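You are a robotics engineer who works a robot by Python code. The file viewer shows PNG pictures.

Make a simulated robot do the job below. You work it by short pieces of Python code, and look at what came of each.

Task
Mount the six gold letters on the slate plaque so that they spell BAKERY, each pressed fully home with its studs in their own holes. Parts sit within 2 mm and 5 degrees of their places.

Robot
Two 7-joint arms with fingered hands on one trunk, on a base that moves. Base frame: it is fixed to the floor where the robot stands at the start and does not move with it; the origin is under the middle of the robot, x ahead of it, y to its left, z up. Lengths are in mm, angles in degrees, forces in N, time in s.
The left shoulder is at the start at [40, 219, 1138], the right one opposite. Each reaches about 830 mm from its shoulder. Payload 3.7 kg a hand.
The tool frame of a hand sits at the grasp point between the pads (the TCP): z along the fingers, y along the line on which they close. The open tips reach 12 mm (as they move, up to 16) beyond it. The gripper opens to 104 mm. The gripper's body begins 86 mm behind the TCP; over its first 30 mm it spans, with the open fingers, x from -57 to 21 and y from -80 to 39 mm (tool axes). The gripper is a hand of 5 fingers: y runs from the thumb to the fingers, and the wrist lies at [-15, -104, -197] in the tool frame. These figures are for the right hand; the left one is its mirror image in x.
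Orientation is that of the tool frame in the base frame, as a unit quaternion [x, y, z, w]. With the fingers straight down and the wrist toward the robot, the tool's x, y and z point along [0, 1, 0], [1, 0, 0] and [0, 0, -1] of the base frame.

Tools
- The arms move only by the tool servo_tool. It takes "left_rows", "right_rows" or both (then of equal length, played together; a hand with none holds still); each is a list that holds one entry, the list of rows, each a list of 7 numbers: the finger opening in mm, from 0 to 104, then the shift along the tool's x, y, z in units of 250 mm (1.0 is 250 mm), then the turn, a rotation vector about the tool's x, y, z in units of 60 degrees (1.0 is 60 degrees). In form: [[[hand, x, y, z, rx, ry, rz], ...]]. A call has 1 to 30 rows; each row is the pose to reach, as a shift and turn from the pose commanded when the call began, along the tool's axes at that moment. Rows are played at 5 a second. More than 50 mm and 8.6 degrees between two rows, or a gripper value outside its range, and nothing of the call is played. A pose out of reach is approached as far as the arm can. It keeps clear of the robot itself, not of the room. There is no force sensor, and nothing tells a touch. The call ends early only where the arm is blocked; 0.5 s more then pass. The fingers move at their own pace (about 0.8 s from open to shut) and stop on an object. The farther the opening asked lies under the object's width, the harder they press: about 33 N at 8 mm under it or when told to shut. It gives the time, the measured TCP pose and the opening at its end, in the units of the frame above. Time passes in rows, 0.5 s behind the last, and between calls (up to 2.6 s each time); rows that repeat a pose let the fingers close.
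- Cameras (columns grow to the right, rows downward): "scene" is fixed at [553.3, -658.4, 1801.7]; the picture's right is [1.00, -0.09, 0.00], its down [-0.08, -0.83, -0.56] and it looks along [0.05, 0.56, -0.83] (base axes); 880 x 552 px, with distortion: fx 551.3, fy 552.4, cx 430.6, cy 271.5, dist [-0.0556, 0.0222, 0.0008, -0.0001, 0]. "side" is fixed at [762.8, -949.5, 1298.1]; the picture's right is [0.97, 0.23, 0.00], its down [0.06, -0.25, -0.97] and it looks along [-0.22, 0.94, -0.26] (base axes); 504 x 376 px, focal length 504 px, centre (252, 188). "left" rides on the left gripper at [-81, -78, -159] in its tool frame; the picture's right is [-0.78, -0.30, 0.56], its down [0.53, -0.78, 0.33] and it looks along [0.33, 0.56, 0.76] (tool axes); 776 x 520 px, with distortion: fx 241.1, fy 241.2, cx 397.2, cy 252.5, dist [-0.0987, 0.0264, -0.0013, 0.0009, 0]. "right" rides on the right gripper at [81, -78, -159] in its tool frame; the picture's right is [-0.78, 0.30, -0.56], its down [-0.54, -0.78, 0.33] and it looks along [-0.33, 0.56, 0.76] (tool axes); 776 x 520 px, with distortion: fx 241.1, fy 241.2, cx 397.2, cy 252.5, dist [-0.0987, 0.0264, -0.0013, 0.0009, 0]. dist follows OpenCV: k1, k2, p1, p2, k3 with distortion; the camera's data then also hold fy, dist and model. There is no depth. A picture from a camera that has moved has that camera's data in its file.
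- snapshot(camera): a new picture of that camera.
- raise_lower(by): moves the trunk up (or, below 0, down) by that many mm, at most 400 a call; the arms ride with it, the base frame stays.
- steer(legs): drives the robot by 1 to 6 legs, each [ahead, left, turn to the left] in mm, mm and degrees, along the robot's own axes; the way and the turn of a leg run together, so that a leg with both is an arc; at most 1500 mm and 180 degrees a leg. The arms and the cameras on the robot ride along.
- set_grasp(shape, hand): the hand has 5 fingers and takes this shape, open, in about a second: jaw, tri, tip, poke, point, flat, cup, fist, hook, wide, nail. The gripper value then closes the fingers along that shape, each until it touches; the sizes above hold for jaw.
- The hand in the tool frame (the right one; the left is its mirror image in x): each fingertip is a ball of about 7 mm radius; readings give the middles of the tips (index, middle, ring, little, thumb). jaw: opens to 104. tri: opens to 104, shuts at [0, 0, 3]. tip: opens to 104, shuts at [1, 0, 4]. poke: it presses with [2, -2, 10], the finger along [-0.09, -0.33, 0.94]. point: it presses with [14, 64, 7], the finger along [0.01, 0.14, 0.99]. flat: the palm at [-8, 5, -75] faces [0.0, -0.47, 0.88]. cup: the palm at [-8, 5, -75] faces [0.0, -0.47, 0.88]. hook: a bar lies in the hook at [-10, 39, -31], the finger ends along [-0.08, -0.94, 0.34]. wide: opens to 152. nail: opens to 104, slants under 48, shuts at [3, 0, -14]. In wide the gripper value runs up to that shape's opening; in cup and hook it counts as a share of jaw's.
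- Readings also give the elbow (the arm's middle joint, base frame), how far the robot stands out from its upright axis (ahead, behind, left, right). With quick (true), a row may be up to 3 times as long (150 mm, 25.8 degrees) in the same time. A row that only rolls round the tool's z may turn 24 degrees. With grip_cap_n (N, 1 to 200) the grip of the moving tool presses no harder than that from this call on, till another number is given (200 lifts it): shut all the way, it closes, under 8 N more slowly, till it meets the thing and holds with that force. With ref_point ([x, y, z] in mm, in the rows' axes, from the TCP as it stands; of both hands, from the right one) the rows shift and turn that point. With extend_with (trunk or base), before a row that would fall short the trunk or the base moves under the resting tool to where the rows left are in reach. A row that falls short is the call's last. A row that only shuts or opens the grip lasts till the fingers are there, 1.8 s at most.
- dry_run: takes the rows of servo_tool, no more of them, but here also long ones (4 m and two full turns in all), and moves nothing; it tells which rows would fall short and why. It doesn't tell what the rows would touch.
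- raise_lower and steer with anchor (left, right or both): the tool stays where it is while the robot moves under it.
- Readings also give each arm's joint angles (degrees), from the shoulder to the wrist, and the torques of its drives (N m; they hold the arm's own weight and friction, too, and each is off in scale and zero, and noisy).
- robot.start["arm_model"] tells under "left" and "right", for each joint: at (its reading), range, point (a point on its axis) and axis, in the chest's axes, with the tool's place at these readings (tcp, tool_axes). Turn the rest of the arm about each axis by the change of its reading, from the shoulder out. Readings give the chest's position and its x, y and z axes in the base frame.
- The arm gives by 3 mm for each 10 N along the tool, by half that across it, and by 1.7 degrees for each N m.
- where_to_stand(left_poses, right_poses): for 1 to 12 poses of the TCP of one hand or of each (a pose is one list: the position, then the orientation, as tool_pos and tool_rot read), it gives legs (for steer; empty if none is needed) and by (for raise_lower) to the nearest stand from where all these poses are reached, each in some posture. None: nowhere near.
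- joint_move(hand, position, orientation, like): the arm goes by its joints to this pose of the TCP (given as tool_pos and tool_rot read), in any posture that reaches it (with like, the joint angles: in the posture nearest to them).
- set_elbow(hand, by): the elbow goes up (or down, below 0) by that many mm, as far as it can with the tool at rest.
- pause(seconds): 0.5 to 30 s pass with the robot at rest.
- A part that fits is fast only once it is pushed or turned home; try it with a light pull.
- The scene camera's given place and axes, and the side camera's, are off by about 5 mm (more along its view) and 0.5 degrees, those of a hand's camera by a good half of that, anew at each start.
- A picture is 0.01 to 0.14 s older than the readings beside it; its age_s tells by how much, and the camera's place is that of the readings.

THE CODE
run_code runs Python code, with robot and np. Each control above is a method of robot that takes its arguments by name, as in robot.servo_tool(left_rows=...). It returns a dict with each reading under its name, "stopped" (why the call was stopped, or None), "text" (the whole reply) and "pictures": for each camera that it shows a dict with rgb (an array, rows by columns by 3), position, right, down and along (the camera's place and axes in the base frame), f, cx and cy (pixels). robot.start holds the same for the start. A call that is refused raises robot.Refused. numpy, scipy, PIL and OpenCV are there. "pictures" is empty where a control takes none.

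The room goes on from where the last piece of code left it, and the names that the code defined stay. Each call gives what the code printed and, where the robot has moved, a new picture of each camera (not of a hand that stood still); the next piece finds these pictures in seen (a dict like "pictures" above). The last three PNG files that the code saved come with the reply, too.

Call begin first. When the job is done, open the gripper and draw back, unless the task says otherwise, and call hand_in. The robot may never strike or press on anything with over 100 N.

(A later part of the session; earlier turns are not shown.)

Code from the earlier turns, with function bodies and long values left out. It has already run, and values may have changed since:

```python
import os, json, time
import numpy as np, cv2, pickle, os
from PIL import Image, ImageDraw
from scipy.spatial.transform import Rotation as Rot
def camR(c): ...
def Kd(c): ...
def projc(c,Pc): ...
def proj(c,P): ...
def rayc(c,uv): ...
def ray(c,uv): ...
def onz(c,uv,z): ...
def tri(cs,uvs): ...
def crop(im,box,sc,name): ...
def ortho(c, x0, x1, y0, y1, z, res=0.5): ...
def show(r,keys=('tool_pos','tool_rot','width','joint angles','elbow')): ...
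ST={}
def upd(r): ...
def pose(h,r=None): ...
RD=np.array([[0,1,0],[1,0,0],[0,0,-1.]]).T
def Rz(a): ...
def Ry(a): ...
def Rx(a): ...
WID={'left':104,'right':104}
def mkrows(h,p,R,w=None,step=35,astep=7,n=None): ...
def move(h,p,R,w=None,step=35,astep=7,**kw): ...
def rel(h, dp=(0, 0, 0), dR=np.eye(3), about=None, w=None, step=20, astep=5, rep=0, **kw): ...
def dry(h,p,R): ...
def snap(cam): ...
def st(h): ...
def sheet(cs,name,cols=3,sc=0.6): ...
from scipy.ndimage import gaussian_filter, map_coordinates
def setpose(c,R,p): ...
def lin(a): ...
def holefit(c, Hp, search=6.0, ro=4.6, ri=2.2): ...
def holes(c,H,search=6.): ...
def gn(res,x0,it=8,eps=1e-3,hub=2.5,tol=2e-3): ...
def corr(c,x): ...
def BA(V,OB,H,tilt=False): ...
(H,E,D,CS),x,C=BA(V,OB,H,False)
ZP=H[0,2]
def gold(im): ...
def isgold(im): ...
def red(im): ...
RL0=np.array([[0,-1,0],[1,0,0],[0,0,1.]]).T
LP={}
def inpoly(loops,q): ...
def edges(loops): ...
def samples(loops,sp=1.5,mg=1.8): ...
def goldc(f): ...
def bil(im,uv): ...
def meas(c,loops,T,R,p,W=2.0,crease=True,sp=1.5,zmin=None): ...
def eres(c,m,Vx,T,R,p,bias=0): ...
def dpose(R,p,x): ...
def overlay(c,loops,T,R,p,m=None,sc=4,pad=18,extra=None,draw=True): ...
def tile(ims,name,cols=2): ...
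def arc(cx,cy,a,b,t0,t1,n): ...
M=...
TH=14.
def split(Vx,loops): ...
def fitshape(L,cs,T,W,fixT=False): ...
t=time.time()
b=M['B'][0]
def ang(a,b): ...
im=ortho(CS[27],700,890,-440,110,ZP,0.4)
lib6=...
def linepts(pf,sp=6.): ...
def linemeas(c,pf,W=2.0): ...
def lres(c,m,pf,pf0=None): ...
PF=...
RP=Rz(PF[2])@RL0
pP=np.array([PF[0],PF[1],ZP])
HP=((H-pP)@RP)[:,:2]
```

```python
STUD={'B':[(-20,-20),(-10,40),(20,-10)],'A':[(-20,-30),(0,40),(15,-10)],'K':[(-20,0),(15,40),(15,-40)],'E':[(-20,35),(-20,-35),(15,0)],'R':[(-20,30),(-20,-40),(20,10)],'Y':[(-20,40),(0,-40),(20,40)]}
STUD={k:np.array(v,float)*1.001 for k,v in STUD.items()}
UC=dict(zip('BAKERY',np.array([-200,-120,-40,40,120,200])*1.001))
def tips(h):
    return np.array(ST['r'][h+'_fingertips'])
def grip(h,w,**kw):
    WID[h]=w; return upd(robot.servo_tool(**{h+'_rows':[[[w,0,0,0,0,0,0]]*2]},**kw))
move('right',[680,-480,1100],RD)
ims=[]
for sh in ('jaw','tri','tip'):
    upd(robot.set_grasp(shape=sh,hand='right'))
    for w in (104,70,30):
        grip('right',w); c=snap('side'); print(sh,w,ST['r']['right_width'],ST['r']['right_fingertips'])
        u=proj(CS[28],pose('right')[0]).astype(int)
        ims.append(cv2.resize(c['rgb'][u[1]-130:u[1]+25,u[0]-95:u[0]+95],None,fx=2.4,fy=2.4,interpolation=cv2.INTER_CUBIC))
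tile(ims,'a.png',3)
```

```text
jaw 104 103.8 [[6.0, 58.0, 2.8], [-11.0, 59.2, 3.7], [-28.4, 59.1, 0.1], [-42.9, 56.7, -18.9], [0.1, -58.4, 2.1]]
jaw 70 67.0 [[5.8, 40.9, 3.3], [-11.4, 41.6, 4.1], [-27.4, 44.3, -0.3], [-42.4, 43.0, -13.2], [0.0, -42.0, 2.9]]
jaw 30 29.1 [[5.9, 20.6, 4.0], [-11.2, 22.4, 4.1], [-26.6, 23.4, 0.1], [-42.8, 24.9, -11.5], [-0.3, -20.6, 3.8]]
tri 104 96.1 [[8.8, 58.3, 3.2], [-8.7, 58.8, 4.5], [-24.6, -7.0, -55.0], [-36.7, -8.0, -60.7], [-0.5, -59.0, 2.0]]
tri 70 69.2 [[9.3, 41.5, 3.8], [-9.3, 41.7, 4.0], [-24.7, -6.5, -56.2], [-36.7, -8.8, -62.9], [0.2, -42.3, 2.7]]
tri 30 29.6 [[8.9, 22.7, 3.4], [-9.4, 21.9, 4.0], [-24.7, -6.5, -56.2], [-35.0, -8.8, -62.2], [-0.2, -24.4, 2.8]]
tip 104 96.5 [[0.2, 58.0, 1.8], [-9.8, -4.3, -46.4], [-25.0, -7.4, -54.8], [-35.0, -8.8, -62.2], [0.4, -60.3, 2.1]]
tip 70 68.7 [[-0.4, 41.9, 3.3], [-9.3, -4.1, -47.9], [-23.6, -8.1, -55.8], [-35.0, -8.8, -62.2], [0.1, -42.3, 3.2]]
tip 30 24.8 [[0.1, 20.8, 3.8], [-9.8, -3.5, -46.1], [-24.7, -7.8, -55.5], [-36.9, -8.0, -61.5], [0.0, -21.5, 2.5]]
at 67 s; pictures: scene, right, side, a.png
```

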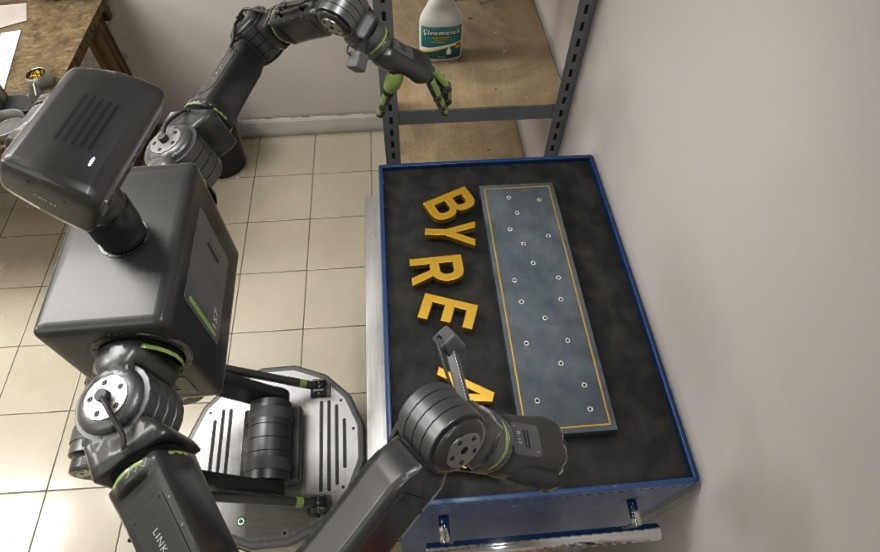

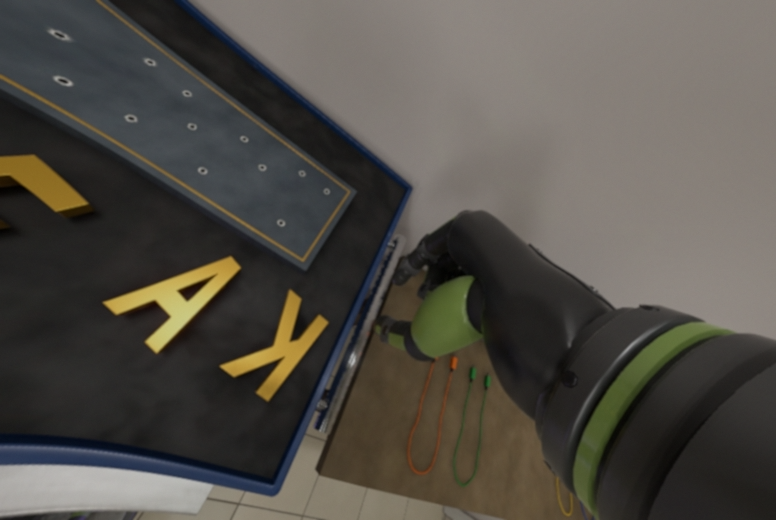

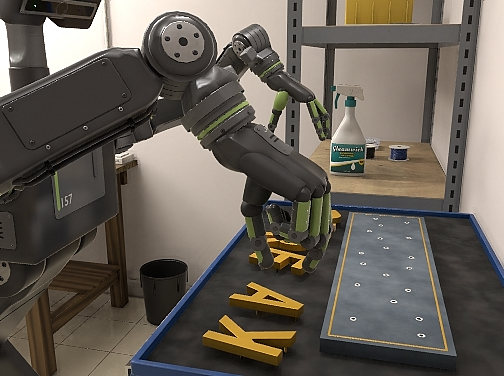

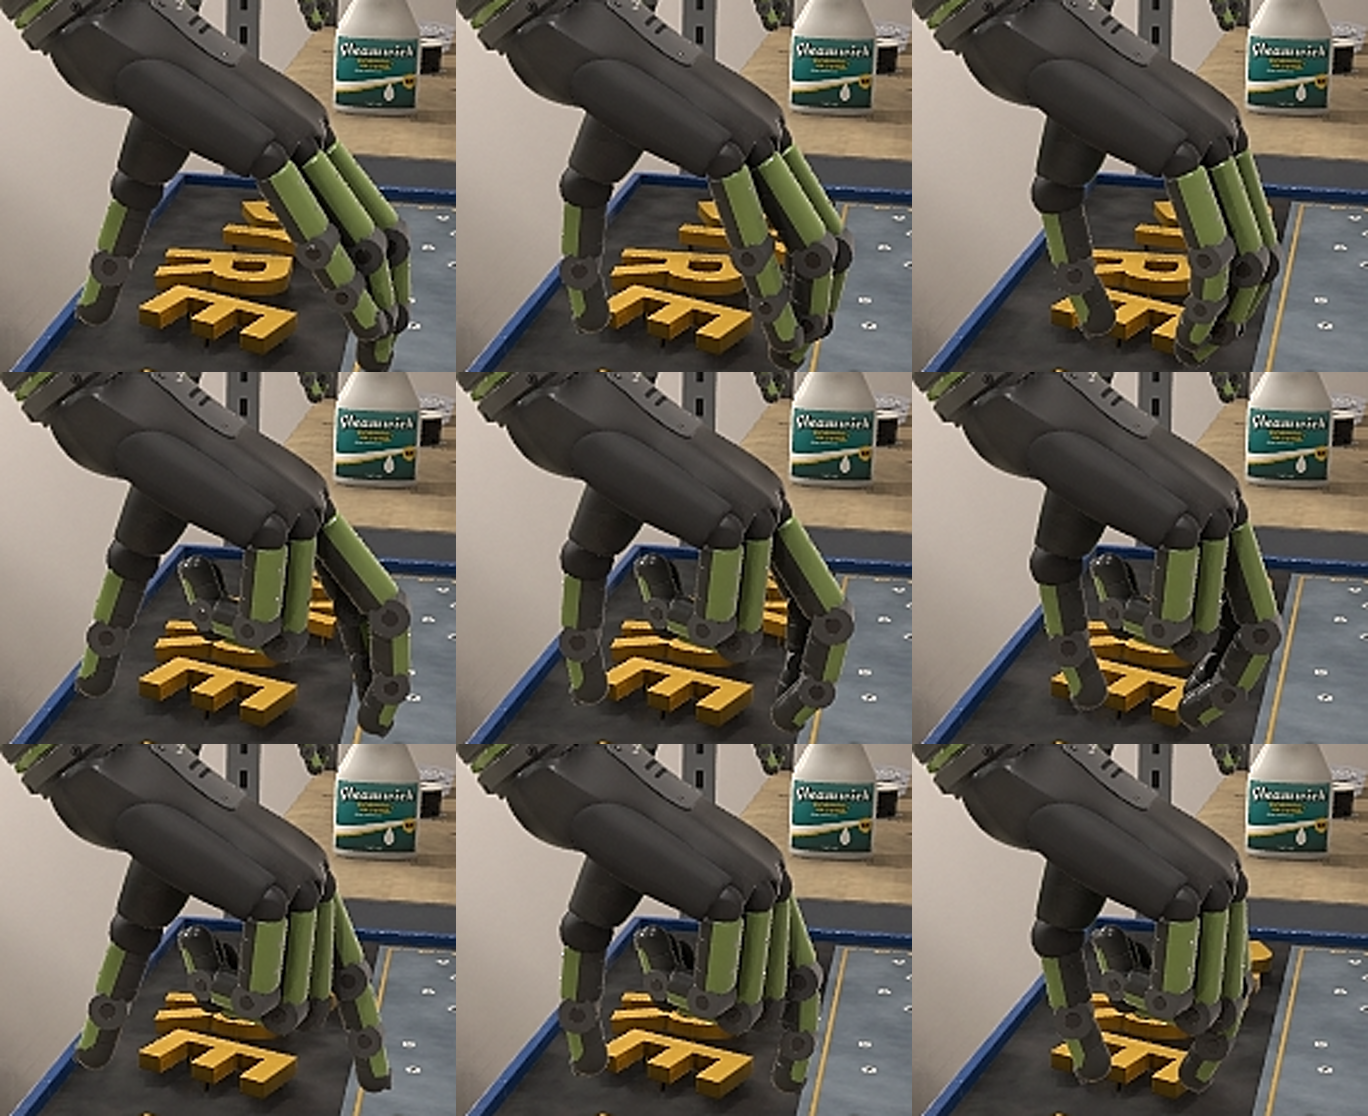

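```python
lib7=r'''
AM=robot.start['arm_model']
def fk(h,q):
    m=AM[h]; R=np.eye(3); t=np.zeros(3); pts=[];axs=[]
    for k in range(7):
        a=np.array(m['axis'][k]); a=a/np.linalg.norm(a); p=np.array(m['point'][k]); pts.append(R@p+t); axs.append(R@a)
        Q=Rot.from_rotvec(a*np.radians(q[k]-m['at'][k])).as_matrix(); t=R@(p-Q@p)+t; R=R@Q
    return R@np.array(m['tcp'])+t,R@np.array(m['tool_axes']).T,np.array(pts),np.array(axs)
def ik(h,p,R,q0,base=None,zc=1138,it=60):
    if base is None: base=ST['r']['robot x, y, heading']; zc=ST['r']['chest position'][2]
    B=Rz(base[2]); o=np.array([base[0],base[1],zc]); pc=B.T@(np.array(p,float)-o); Rc=B.T@R
    rg=np.array(AM[h]['range']); q=np.array(q0,float); mid=rg.mean(1); hf=(rg[:,1]-rg[:,0])/2
    for k in range(it):
        t,Rr,pts,ax=fk(h,q); e=np.r_[(pc-t)/200,Rot.from_matrix(Rc@Rr.T).as_rotvec()]
        J=np.r_[np.cross(ax,t-pts).T/200,ax.T]; Ji=J.T@np.linalg.inv(J@J.T+1e-3*np.eye(6))
        z=-((q-mid)/hf)**7*0.15*(k<it-10)
        dq=np.degrees(Ji@e+(np.eye(7)-Ji@J)@z); dq*=min(1,12/np.abs(dq).max()); q=np.clip(q+dq,rg[:,0]+1,rg[:,1]-1)
    t,Rr,pts,ax=fk(h,q)
    return q,np.linalg.norm(pc-t),np.degrees(Rot.from_matrix(Rc@Rr.T).magnitude()),B@pts[3]+o
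'''
open('lib7.py','w').write(lib7); exec(lib7)
q0=[88,40,-70,80,70,-77,30]
for base in ([165,-300,-25],[165,-400,-35]):
    print(base)
    for n,p,yw in [('B',[663,48,979],-67),('Y',[630,-22,979],-98),('R',[635,-105,979],-88),('E',[630,-190,979],-21),('A',[634,-335,979],-109),('K',[630,-430,979],-103),('Bt',[799,36,990],-91),('At',[795,-44,990],-91),('Kt',[800,-124,990],-91),('Et',[795,-204,990],-1),('Rt',[805,-284,990],-91),('Yt',[770,-364,990],-91),('k',[630,-250,979],45),('k',[630,-250,979],-135),('k',[630,-250,979],-170),('k',[630,-250,979],20)]:
        q,e,ea,el=ik('left',p,Rz(yw)@RD,q0,base); print(n,np.round(q),'%.1f %.1f'%(e,ea),np.round(el))
Image.fromarray(ortho(CS[0],-400,600,-500,500,200,1.2)).save('a.png')
```

```text
[165, -300, -25]
B [ 83. 109. -79.  96. 123. -73. -57.] 0.0 0.0 [ 347.  196. 1153.]
Y [ 73. 102. -70. 101. 129. -82. -74.] 0.0 0.0 [ 387.  186. 1158.]
R [ 71.  97. -65. 112. 122. -70. -51.] 0.0 0.0 [ 413.  177. 1152.]
E [ 79.  84. -69. 140.  65. -79.  61.] 0.0 0.0 [ 473.  145. 1136.]
A [ 76.  53. -64. 103. 107. -76. -37.] 0.0 0.0 [ 576.   21. 1097.]
K [ 79.  39. -68.  97.  97. -72. -23.] 0.0 0.0 [ 602.  -57. 1097.]
Bt [  87.   70.  -70.   41.  114. -102.  -89.] 0.0 0.0 [ 530.   95. 1139.]
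At [ 80.  71. -64.  59. 115. -94. -74.] 0.0 0.0 [ 527.   97. 1127.]
Kt [ 79.  65. -63.  65. 112. -89. -64.] 0.0 0.0 [ 547.   73. 1120.]
Et [ 88.  64. -78. 104.  58. -83.  63.] 0.0 0.0 [ 552.   66. 1137.]
Rt [ 81.  47. -63.  65. 104. -82. -49.] 0.0 0.0 [ 592.  -13. 1113.]
Yt [ 81.  41. -65.  72. 100. -77. -37.] 0.0 0.0 [ 601.  -47. 1109.]
k [ 123.   40. -121.  124.   86. -101.  146.] 0.0 0.0 [ 570.  -36. 1270.]
k [ 78.  61. -67.  98. 121. -91. -69.] 0.0 0.0 [ 559.   54. 1111.]
k [  95.   51.  -91.   89.  129. -103. -102.] 0.0 0.0 [ 585.    5. 1158.]
k [ 116.   51. -111.  132.   71.  -99.  122.] 0.0 0.0 [ 568.   14. 1227.]
[165, -400, -35]
B [ 92. 123. -83.  77. 123. -89. -76.] 0.0 0.0 [ 355.   75. 1136.]
Y [ 81. 121. -81.  88. 131. -95. -93.] 0.0 0.0 [ 366.   72. 1163.]
R [ 89. 121. -82. 104. 127. -83. -70.] 0.0 0.0 [ 364.   74. 1144.]
E [ 82. 126. -76. 141.  79. -60.  35.] 0.0 0.0 [ 337.   75. 1166.]
A [ 68.  89. -61. 115. 121. -72. -50.] 0.0 0.0 [ 524.    4. 1139.]
K [ 71.  73. -61. 116. 107. -69. -28.] 0.0 0.0 [ 581.  -59. 1113.]
Bt [  94.   75.  -27.   11.   56. -114. -116.] 10.4 6.6 [ 570.  -44. 1162.]
At [  76.   88.  -62.   46.  117. -103.  -91.] 0.0 0.0 [ 528.    1. 1141.]
Kt [ 72.  88. -61.  62. 121. -94. -78.] 0.0 0.0 [ 528.    1. 1139.]
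Et [ 77.  96. -68. 112.  66. -74.  53.] 0.0 0.0 [ 493.   26. 1149.]
Rt [ 73.  77. -59.  76. 114. -83. -57.] 0.0 0.0 [ 570.  -43. 1122.]
Yt [ 73.  72. -60.  88. 109. -77. -42.] 0.0 0.0 [ 583.  -61. 1116.]
k [ 121.   82. -112.  142.   73. -114.  132.] 19.1 4.9 [ 549.  -20. 1165.]
k [ 66.  94. -60. 106. 130. -92. -84.] 0.0 0.0 [ 506.   18. 1148.]
k [  81.   82.  -73.  102.  126. -112. -106.] 0.0 0.0 [ 552.  -22. 1135.]
k [  74.   94.  -63.  143.   64. -105.  103.] 21.9 4.6 [ 502.   20. 1148.]
at 67 s; pictures: a.png
```

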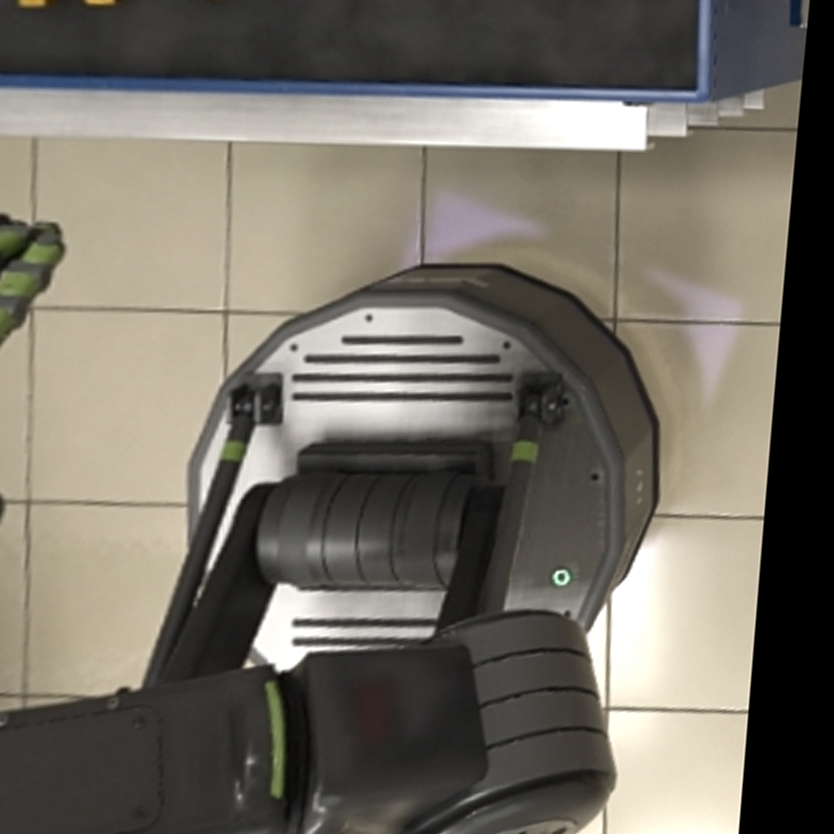

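```python
lib8=r'''
FIX={'scene':CS[27],'side':CS[28]}
def locate(c,verbose=False,search=4):
    n=c['name']
    if n in FIX:
        cc=setpose(c,camR(FIX[n]),FIX[n]['position']); return cc
    tp=np.array(c['st'][n+'_tool_pos']); Rt=Rot.from_quat(c['st'][n+'_tool_rot']).as_matrix()
    c0=corr(c,E[n]); R0=camR(c0)
    def mk(x):
        dR=Rot.from_rotvec(x[3:],degrees=True).as_matrix(); return setpose(c0,dR@R0,tp+x[:3]+dR@(c0['position']-tp))
    o=holes(c0,H,search); k=list(o); uv=np.array([o[j] for j in k]).reshape(-1,2); x=np.zeros(6); lm=np.zeros((0,7))
    def res(x):
        cc=mk(x); r=[x/np.array([.9,.9,.9,.1,.1,.1])]
        if k: r.append(((proj(cc,H[k])-uv)/0.05).ravel())
        if len(lm): r.append(lres(cc,lm,PF)/0.2)
        return np.concatenate(r)
    x,C,r=gn(res,x,it=4,hub=1.5)
    if k:
        e=np.linalg.norm(proj(mk(x),H[k])-uv,axis=1); g=e<0.4; k=[j for j,a in zip(k,g) if a]; uv=uv[g]
    lm=linemeas(mk(x),PF,1.5 if len(k)>2 else 2.5)
    x,C,r=gn(res,x,it=4,hub=1.5)
    cc=mk(x); cc['tcp']=(Rot.from_rotvec(x[3:],degrees=True).as_matrix()@Rt,tp+x[:3]); cc['x']=x; cc['C']=C; cc['nh']=len(k); cc['nl']=len(lm)
    if verbose: print(' loc',n,'holes',len(k),'lines',len(lm),'dx',x,'sd',np.sqrt(np.diag(C))[:3],'rms',round(float(np.sqrt(np.mean(r[6:]**2))),2) if len(r)>6 else None)
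    return cc
def fitpose(L,cs,R,p,Ws=(4,2.5,1.5,1.2),prior=(20,20,20,10,10,10),verbose=True,T=None,zmin=None):
    T=T or TH; Vx=np.vstack(M[L]); R0,p0=R,p; xt=np.zeros(6)
    for W in Ws:
        R,p=dpose(R0,p0,xt)
        ms=[(c,meas(c,M[L],T,R,p,W=W if c['name'] in('left','right') else min(W,max(1.2,W*0.6)),zmin=zmin,sp=1.5 if c['name'] in('left','right') else 2.5)) for c in cs]; ms=[(c,m) for c,m in ms if len(m)>12]
        if not ms: print('no edges'); return R,p,[]
        def res(x):
            Rr,pp=dpose(R0,p0,x); r=[x[:6]/np.array(prior,float)]
            for k,(c,m) in enumerate(ms):
                y=x[6+3*k:9+3*k]
                r.append((eres(c,m,Vx,T,Rr,pp,y[2])+m[:,6:8]@y[:2])*m[:,9]/0.25); r.append(y/[0.04,0.04,0.08])
            return np.concatenate(r)
        x,C,r=gn(res,np.r_[xt,np.zeros(3*len(ms))],it=3,hub=0.7); xt=x[:6]
    R,p=dpose(R0,p0,xt)
    if verbose:
        print(' fit',L,[(c['name'],len(m),round(float(np.median(np.abs(eres(c,m,Vx,T,R,p,x[8+3*k])+m[:,6:8]@x[6+3*k:8+3*k]))*1.48),2),np.round(x[6+3*k:9+3*k],2).tolist()) for k,(c,m) in enumerate(ms)],'sd',np.sqrt(np.diag(C))[:6])
    return R,p,ms
def desc(R,p):
    return 'p %s yaw %.2f tilt(rx,ry) %s'%(p,np.degrees(np.arctan2(R[1,1],R[0,1])),np.degrees([-R[1,2],R[0,2]]))
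def studs(L,R,p,ln=10.): return np.c_[STUD[L],np.full(3,-TH-ln)]@R.T+p
def target(L): return RP,pP+RP@np.array([UC[L],0,TH])
def tholes(L): i='BAKERY'.index(L); Hh=H[3*i:3*i+3]; S=studs(L,*target(L)); return Hh[[np.argmin(np.linalg.norm((Hh-s)[:,:2],axis=1)) for s in S]]
'''
open('lib8.py','w').write(lib8); exec(lib8); TH=11.7
upd(robot.set_grasp(shape='jaw',hand='right')); WID['right']=104
move('right',[520,-500,1130],RD)
move('left',[600,100,1110],RD)
r=upd(robot.steer(legs=[[0,-130,0],[0,0,-25]])); show(r)
```

```text
left {'tool_pos': [672.8, -244.2, 1111.3], 'tool_rot': [0.844, 0.536, -0.001, 0.001], 'width': 103.9, 'joint angles': [102.8, 65.8, -70.2, 119.2, 80.4, -92.3, 51.5], 'elbow': [535.7, 76.8, 1183.6]}
right {'tool_pos': [343.6, -749.4, 1127.5], 'tool_rot': [0.844, 0.536, -0.004, 0.002], 'width': 98.1, 'joint angles': [104.7, 82.8, -61.6, 127.9, -88.6, 96.9, -135.7], 'elbow': [17.0, -823.5, 1165.3]}
stopped None base [164.2, -298.0, -25.0] chest [161.5, -301.6, 1140.9] clock 73.8
at 74 s; pictures: scene, right, left, side
```

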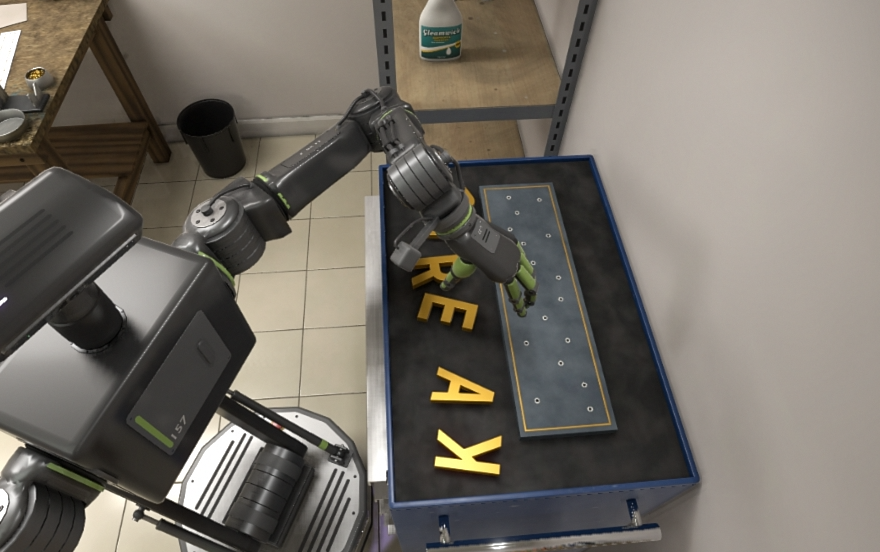

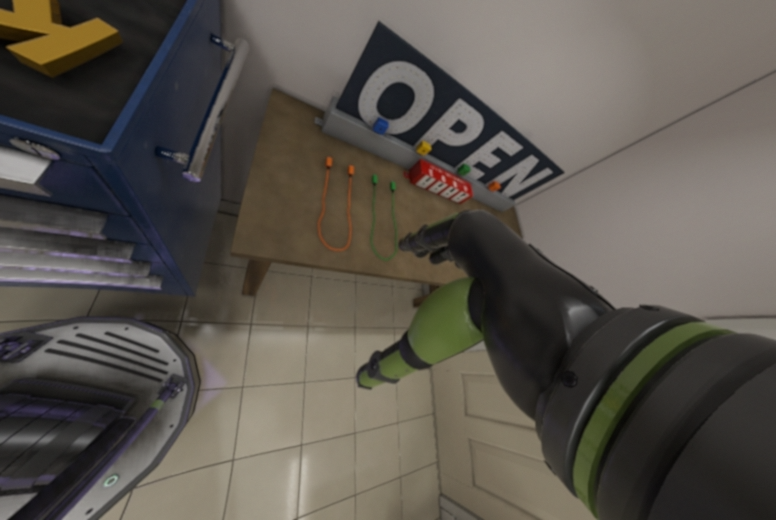

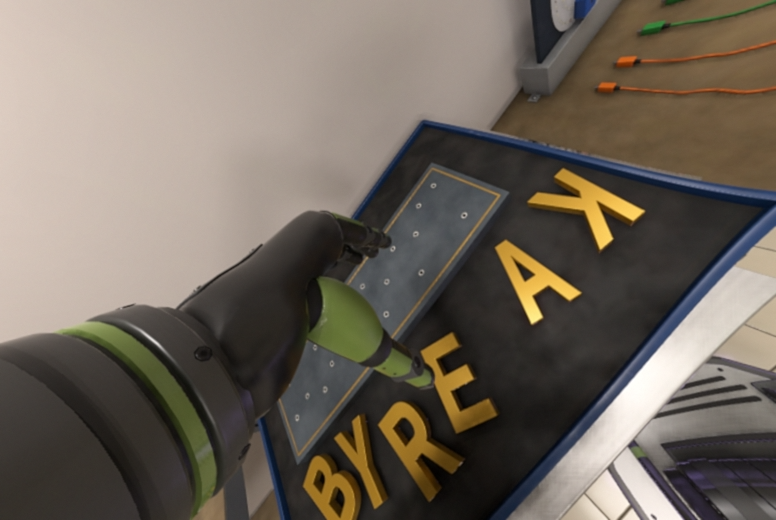

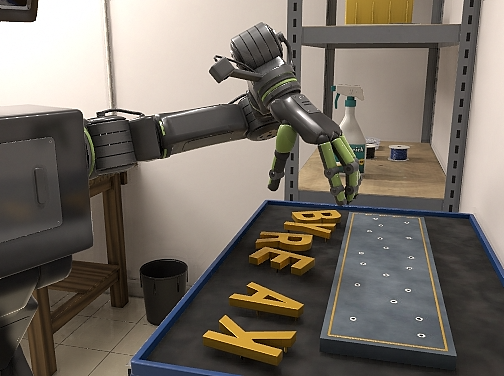

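```python
def shot(names=('left','scene','side'),verbose=True):
    return [locate(snap(n),verbose) for n in names]
def centroid(L):
    g=np.mgrid[-30:30:0.5,-48:48:0.5].reshape(2,-1).T; k=inpoly(M[L],g); return g[k].mean(0),k.sum()*.25
for L in 'BAKERY': print(L,centroid(L),desc(*LP[L]))
def gpose(L,uv,ang,RLp=None,dz=-2.7):
    # hand pose for a grasp at letter point uv; ang = hand yaw relative to the letter
    R,p=RLp or LP[L]; yw=np.degrees(np.arctan2(R[1,1],R[0,1])); P=p+R@np.r_[uv,0]; P[2]=p[2]+dz
    return P,Rz(yw+ang)@RD
upd(robot.set_grasp(shape='tri',hand='left')); WID['left']=104
pg,Rg=gpose('E',(-4,0),0)
move('left',pg+[0,0,45],Rg); upd(robot.pause(seconds=0.5)); st('left'); print(tips('left'))
cs=shot()
for sub in (cs,cs[:1],cs[1:]):
    R,p,ms=fitpose('E',sub,*LP['E']); print(desc(R,p))
for yw in (0,20,40):
  for el in (-60,-80):
    R=Rz(yw)@Ry(el)@RD; pc=np.array([500,-440,1090.]); p=pc-R@[81,-78,-159]
    q,e,ea,elb=ik('right',p,R,ST['r']['right_joint angles']); print(yw,el,p,np.round(q),'%.1f %.1f'%(e,ea),elb,'look',R@[-.33,.56,.76])
```

```text
B (array([-2.81, -0.25]), np.float64(3929.0)) p [663.21  47.88 981.55] yaw 22.89 tilt(rx,ry) [ 0.15 -0.4 ]
A (array([-0. , -4.2]), np.float64(2648.75)) p [ 638.41 -335.88  981.66] yaw -19.54 tilt(rx,ry) [ 0.03 -0.18]
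K (array([-6.89, -0.17]), np.float64(3091.75)) p [ 633.15 -430.5   981.6 ] yaw 167.11 tilt(rx,ry) [-0.03 -0.01]
E (array([-4.62, -0.25]), np.float64(3090.0)) p [ 629.47 -191.54  981.83] yaw -20.60 tilt(rx,ry) [ 0.03 -0.13]
R (array([-3.7 ,  3.04]), np.float64(3476.25)) p [ 619.87 -104.4   981.72] yaw 1.69 tilt(rx,ry) [-0.01 -0.1 ]
Y (array([0.  , 8.36]), np.float64(2099.25)) p [652.71 -21.75 981.82] yaw -7.73 tilt(rx,ry) [ 0.85 -0.26]
left p [ 632.  -186.  1024.1] rv [ -0.16  -0.16 -20.52] w 102.1 q [92.7, 83.4, -72.8, 137.4, 73.2, -83.5, 58.5] elb [474.4, 140.5, 1150.5]
[[ -8.2  58.6   2.3]
 [  8.4  58.9   4.3]
 [ 24.3  -6.7 -55.4]
 [ 36.3  -7.8 -61.4]
 [  0.1 -60.1   1.8]]
 loc left holes 7 lines 9 dx [-0.66  0.86  0.37  0.02 -0.02 -0.06] sd [0.16 0.12 0.2 ] rms 0.68
 fit E [('left', 204, 0.09, [-0.01, -0.01, 0.24]), ('scene', 67, 0.09, [-0.03, 0.01, 0.05]), ('side', 143, 0.14, [-0.01, 0.0, 0.19])] sd [0.05 0.06 0.07 0.13 0.08 0.06]
p [ 629.53 -191.37  981.7 ] yaw -20.83 tilt(rx,ry) [-0.1  -0.12]
 fit E [('left', 200, 0.08, [-0.0, -0.0, 0.25])] sd [0.16 0.1  0.32 0.2  0.18 0.07]
p [ 629.56 -191.35  981.68] yaw -20.84 tilt(rx,ry) [-0.18 -0.07]
 fit E [('scene', 75, 0.07, [-0.0, 0.0, 0.0]), ('side', 139, 0.12, [0.0, -0.0, 0.18])] sd [0.1  0.32 0.17 0.2  0.11 0.16]
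p [ 629.38 -191.24  981.58] yaw -20.73 tilt(rx,ry) [ 0.05 -0.21]
0 -60 [ 676.7  -521.   1078.05] [  47.   24.  -50.  121. -163.   53. -127.] 88.3 27.3 [ 259.62 -712.17  949.77] look [ 0.94 -0.33  0.1 ]
0 -80 [ 670.13 -521.   1139.2 ] [  32.   13.  -36.  125. -163.   39. -140.] 108.0 37.7 [ 241.97 -644.47  888.01] look [ 0.85 -0.33  0.42]
20 -60 [ 693.75 -455.68 1078.05] [  44.   17.  -44.  109. -162.   31. -154.] 0.0 0.0 [ 277.01 -679.23  933.66] look [0.99 0.01 0.1 ]
20 -80 [ 687.57 -457.93 1139.2 ] [  36.    9.  -35.  107. -162.   13. -165.] 0.0 0.0 [ 271.4  -631.28  899.1 ] look [ 0.91 -0.02  0.42]
40 -60 [ 687.42 -388.47 1078.05] [  66.   24.  -69.  100. -144.    7. -148.] 0.0 0.0 [ 306.96 -728.99 1026.74] look [0.93 0.35 0.1 ]
40 -80 [ 682.39 -392.69 1139.2 ] [  54.   18.  -56.   98. -147.   -6. -156.] 0.0 0.0 [ 300.69 -695.57  971.49] look [0.86 0.29 0.42]
at 77 s; pictures: scene, left, side
```

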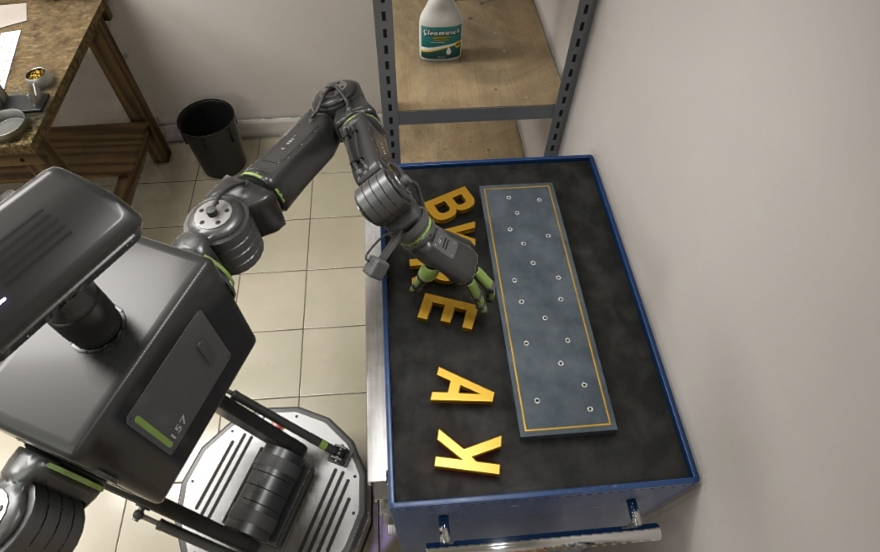

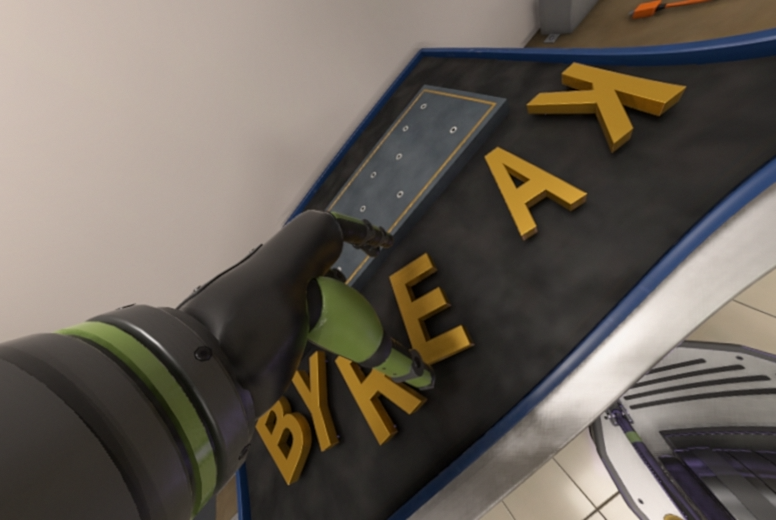

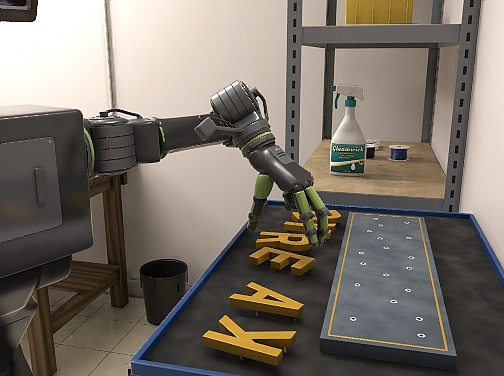

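```python
def rowsfrom(h,R0,p0,R,p,w=None,step=15,astep=4,rep=1):
    d=R0.T@(p-p0); rv=Rot.from_matrix(R0.T@R).as_rotvec(degrees=True)
    n=int(max(1,np.ceil(np.linalg.norm(d)/step),np.ceil(np.linalg.norm(rv)/astep))); w=WID[h] if w is None else w
    rows=[[float(w)]+list(map(float,d*k/n/250))+list(map(float,rv*k/n/60)) for k in range(1,n+1)]
    return rows+[rows[-1]]*rep
def go(h,tcp,R,p,step=15,astep=4,rep=1):
    r=upd(robot.servo_tool(**{h+'_rows':[rowsfrom(h,tcp[0],tcp[1],R,np.array(p,float),None,step,astep,rep)]}))
    if r['stopped']: print('STOPPED',r['stopped'])
    return r
def tdesc(t): return 'tcp %s yaw %.2f tilt %s'%(t[1],np.degrees(np.arctan2(t[0][1,1],t[0][0,1])),np.degrees([t[0][1,2],-t[0][0,2]]))
go('left',cs[0]['tcp'],Rg,pg+[0,0,18]); c=locate(snap('left'),True); print(tdesc(c['tcp']),pg)
go('left',c['tcp'],Rg,pg,step=8); cs=shot(); print(tdesc(cs[0]['tcp']))
R,p,ms=fitpose('E',cs,*LP['E']); print(desc(R,p))
def tipw(c,h='left'):
    R,p=c['tcp']; return np.array(c['st'][h+'_fingertips'])@R.T+p
print((tipw(cs[0])-p)@R)
tile([overlay(c,M['E'],TH,R,p,None,sc=None,pad=25,extra=[(tipw(cs[0])[[0,1,4]],(255,0,0))]) for c in cs],'a.png',3)
```

```text
loc left holes 7 lines 21 dx [-0.58  0.54  0.56  0.07 -0.01 -0.  ] sd [0.14 0.11 0.16] rms 0.39
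tcp [ 629.32 -189.86  996.56] yaw -20.53 tilt [-0.09  0.02] [ 630.88 -187.79  979.13]
 loc left holes 8 lines 10 dx [ 0.05 -0.32 -0.11  0.02 -0.02 -0.06] sd [0.11 0.09 0.13] rms 0.55
tcp [ 632.65 -189.32  977.99] yaw -20.99 tilt [ 0.44 -0.02]
 fit E [('left', 166, 0.12, [-0.0, -0.01, 0.29]), ('scene', 50, 0.15, [-0.02, 0.0, 0.05]), ('side', 115, 0.24, [-0.01, -0.01, 0.24])] sd [0.05 0.05 0.07 0.12 0.08 0.06]
p [ 629.97 -191.44  981.65] yaw -20.82 tilt(rx,ry) [-0.1  -0.11]
[[  5.41  60.3   -6.31]
 [-11.2   60.65  -8.18]
 [-26.81  -4.61  51.97]
 [-38.77  -5.65  58.07]
 [ -3.24 -58.37  -5.16]]
at 80 s; pictures: scene, left, side, a.png
```

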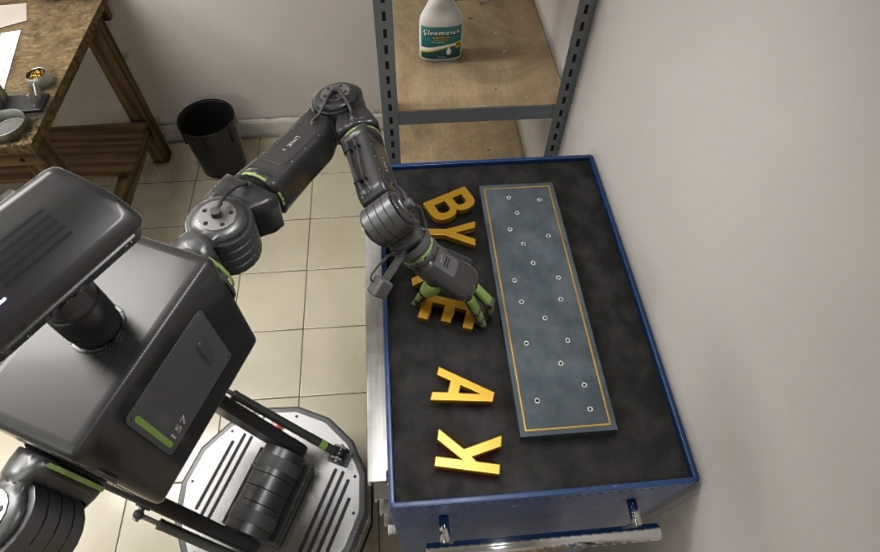

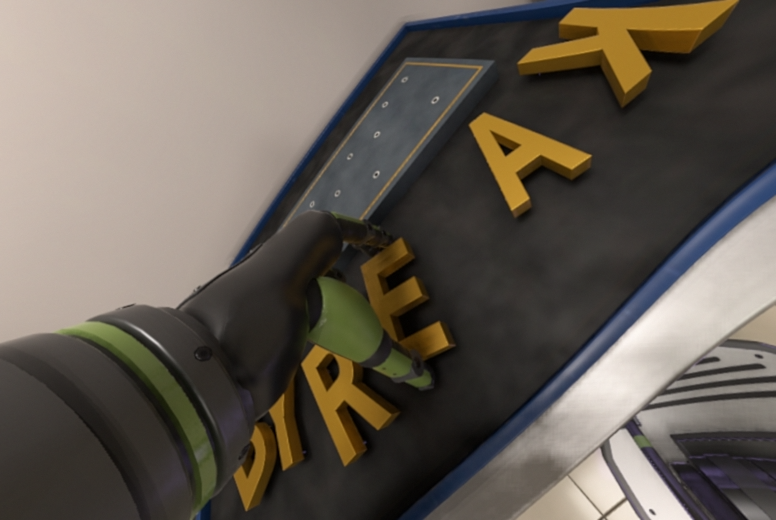

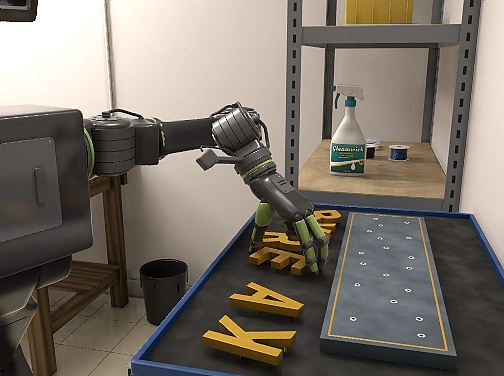

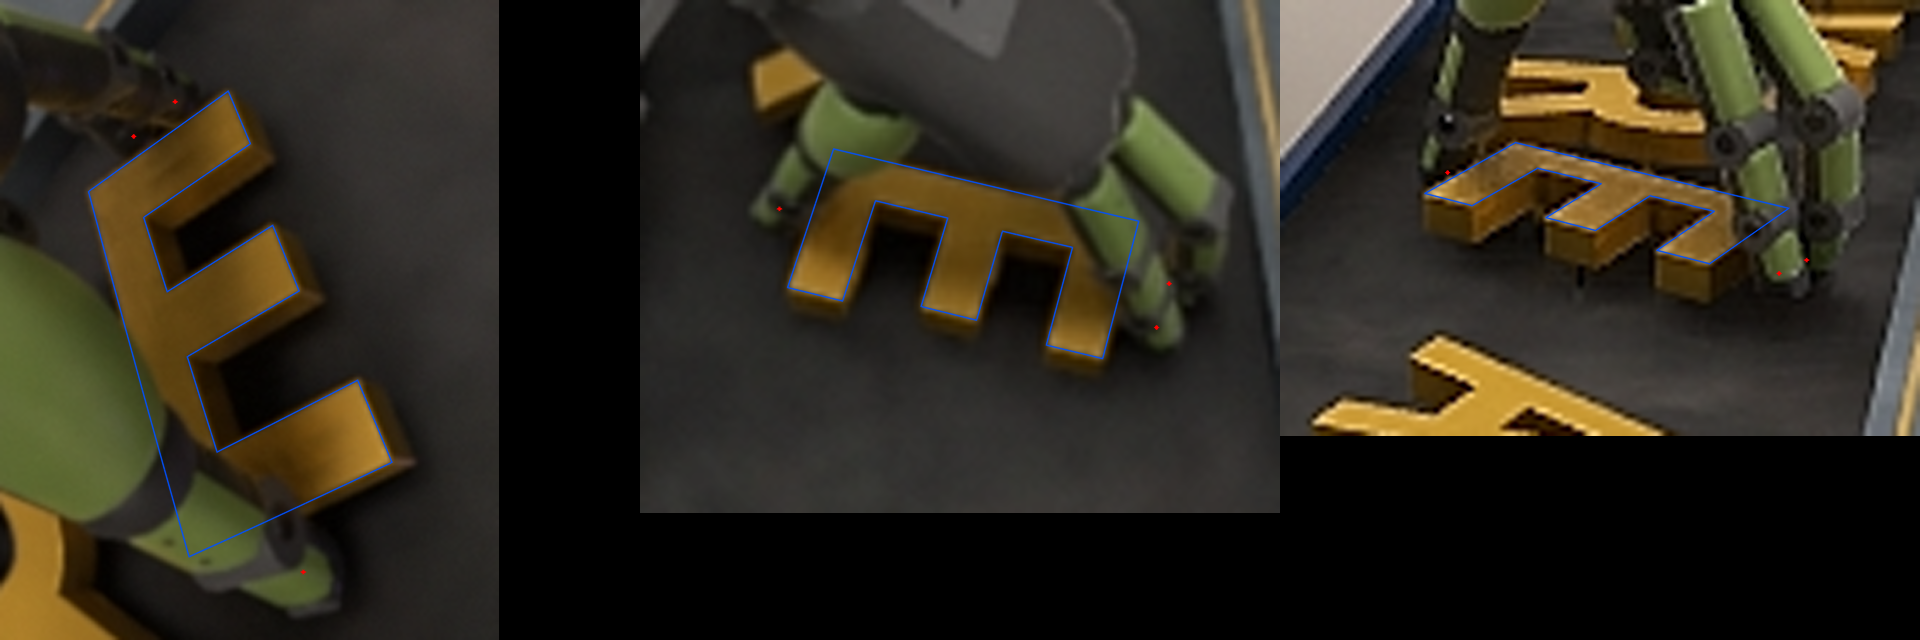

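```python
LP['E']=(R,p)
r=grip('left',0,grip_cap_n=7); print(r['left_width'],r['left_fingertips'])
r=grip('left',0,grip_cap_n=15); print(r['left_width'],r['left_fingertips'])
cs=shot(); print(tdesc(cs[0]['tcp']))
R,p,ms=fitpose('E',cs,*LP['E'],Ws=(6,4,2.5,1.5,1.2)); print(desc(R,p)); print((tipw(cs[0])-p)@R)
tile([overlay(c,M['E'],TH,R,p,None,sc=None,pad=25,extra=[(tipw(cs[0])[[0,1,4]],(255,0,0))]) for c in cs],'a.png',3)
```

```text
89.9 [[-8.1, 51.5, 3.9], [8.5, 51.7, 4.3], [24.8, -7.1, -57.4], [35.5, -7.5, -64.4], [-0.6, -54.3, 3.4]]
91.1 [[-8.1, 51.5, 3.9], [8.5, 51.7, 4.3], [25.5, -6.8, -64.4], [36.9, -5.4, -70.2], [-0.6, -54.3, 3.4]]
 loc left holes 8 lines 13 dx [ 0.09 -0.3  -0.16  0.   -0.04 -0.03] sd [0.11 0.09 0.13] rms 0.51
tcp [ 632.59 -189.1   978.24] yaw -20.80 tilt [ 0.26 -0.  ]
 fit E [('left', 182, 0.15, [-0.01, -0.01, 0.26]), ('scene', 54, 0.12, [-0.07, 0.01, 0.08]), ('side', 90, 0.24, [-0.01, -0.0, 0.18])] sd [0.05 0.05 0.08 0.12 0.08 0.06]
p [ 631.5  -192.05  981.71] yaw -20.98 tilt(rx,ry) [ 0.3  -0.57]
[[  4.84  51.43  -7.82]
 [-11.75  51.58  -8.29]
 [-28.87  -6.35  60.86]
 [-40.3   -4.94  66.6 ]
 [ -2.34 -54.38  -6.4 ]]
at 82 s; pictures: scene, left, side, a.png
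```

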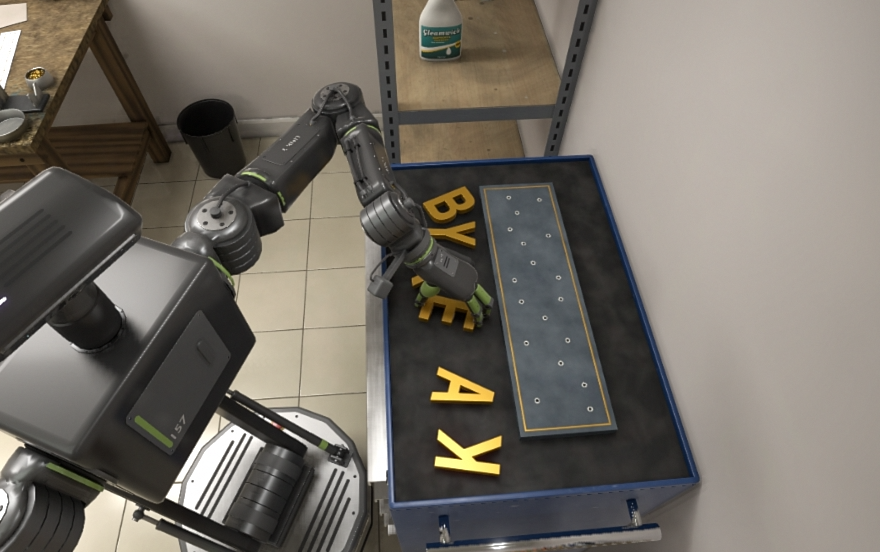

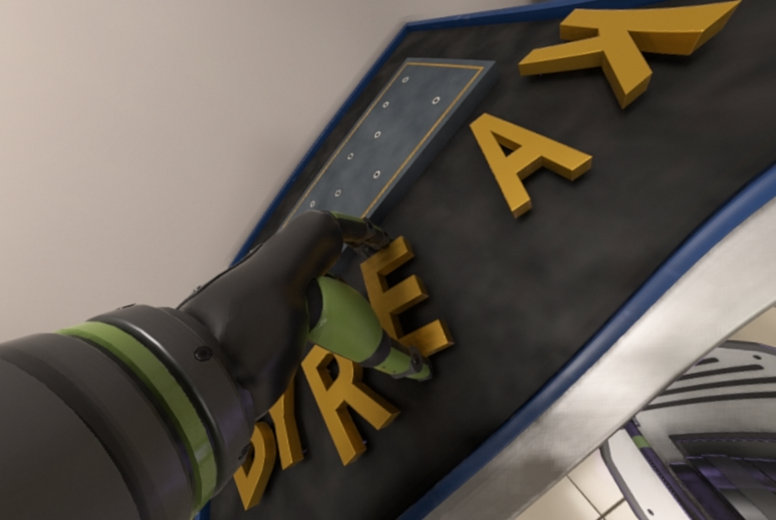

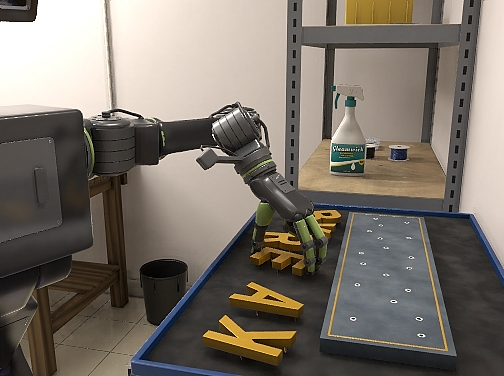

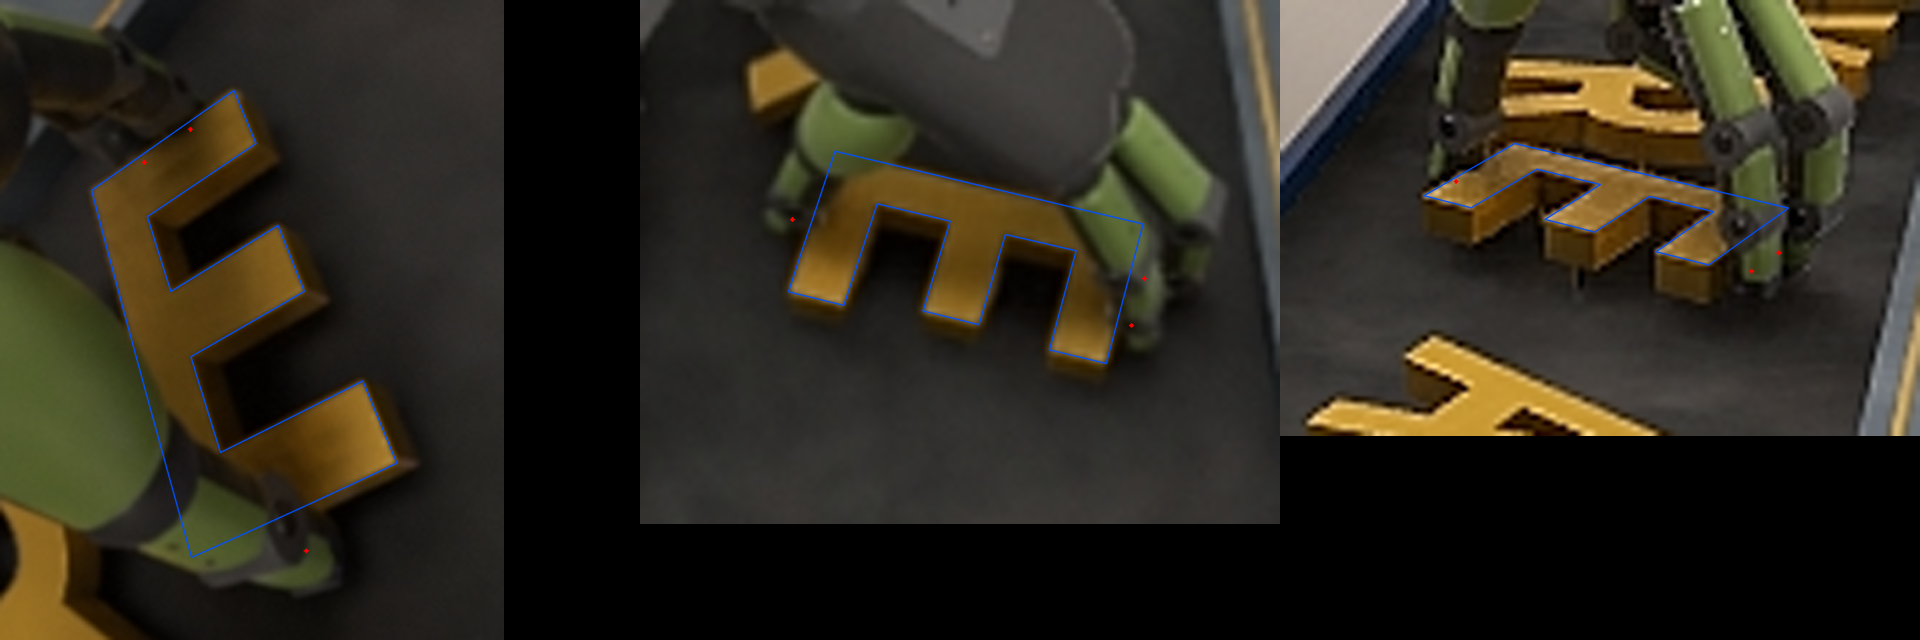

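```python
G={}
def setG(L,c,R,p):
    Rt,pt=c['tcp']; G['L']=L; G['R']=Rt.T@R; G['p']=Rt.T@(p-pt)
def held(names=('left','scene','side'),Ws=(4,2.5,1.5,1.2),verbose=False,img=None):
    cs=shot(names,verbose); L=G['L']; Rt,pt=cs[0]['tcp']
    R,p,ms=fitpose(L,cs,Rt@G['R'],pt+Rt@G['p'],Ws=Ws,verbose=verbose)
    R0,p0=G['R'],G['p']; setG(L,cs[0],R,p); G['cs']=cs; G['W']=(R,p); G['tcp']=cs[0]['tcp']; G['ms']=ms
    print(L,desc(R,p),'| in hand moved',Rt@(G['p']-p0),Rt@Rot.from_matrix(G['R']@R0.T).as_rotvec(degrees=True),'n',[len(m) for c,m in ms],'holes',cs[0]['nh'])
    if img: tile([overlay(c,M[L],TH,R,p,None,sc=None,pad=25,extra=[(studs(L,R,p),(255,0,0))]) for c in cs],img,min(3,len(cs)) if len(cs)!=4 else 2)
    return R,p
setG('E',cs[0],R,p)
rel('left',[0,0,40],step=6,rep=1)
held(verbose=True,img='a.png'); print(ST['r']['left_width'],ST['r']['left_joint torques'])
```

```text
loc left holes 7 lines 9 dx [ 1.06 -0.1   0.69 -0.   -0.   -0.03] sd [0.15 0.12 0.19] rms 0.38
 fit E [('left', 182, 0.13, [-0.02, -0.0, 0.22]), ('scene', 65, 0.13, [-0.15, 0.2, 0.07]), ('side', 92, 0.19, [-0.01, -0.0, 0.13])] sd [0.06 0.05 0.07 0.13 0.08 0.06]
E p [ 631.39 -191.81 1021.65] yaw -21.01 tilt(rx,ry) [ 0.3  -0.88] | in hand moved [-0.27  0.64 -1.82] [ 0.1  -0.27 -0.12] n [182, 65, 92] holes 7
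91.1 [5.16, -1.71, 5.79, -1.21, -0.72, 0.36, -0.05]
at 84 s; pictures: scene, left, side, a.png
```

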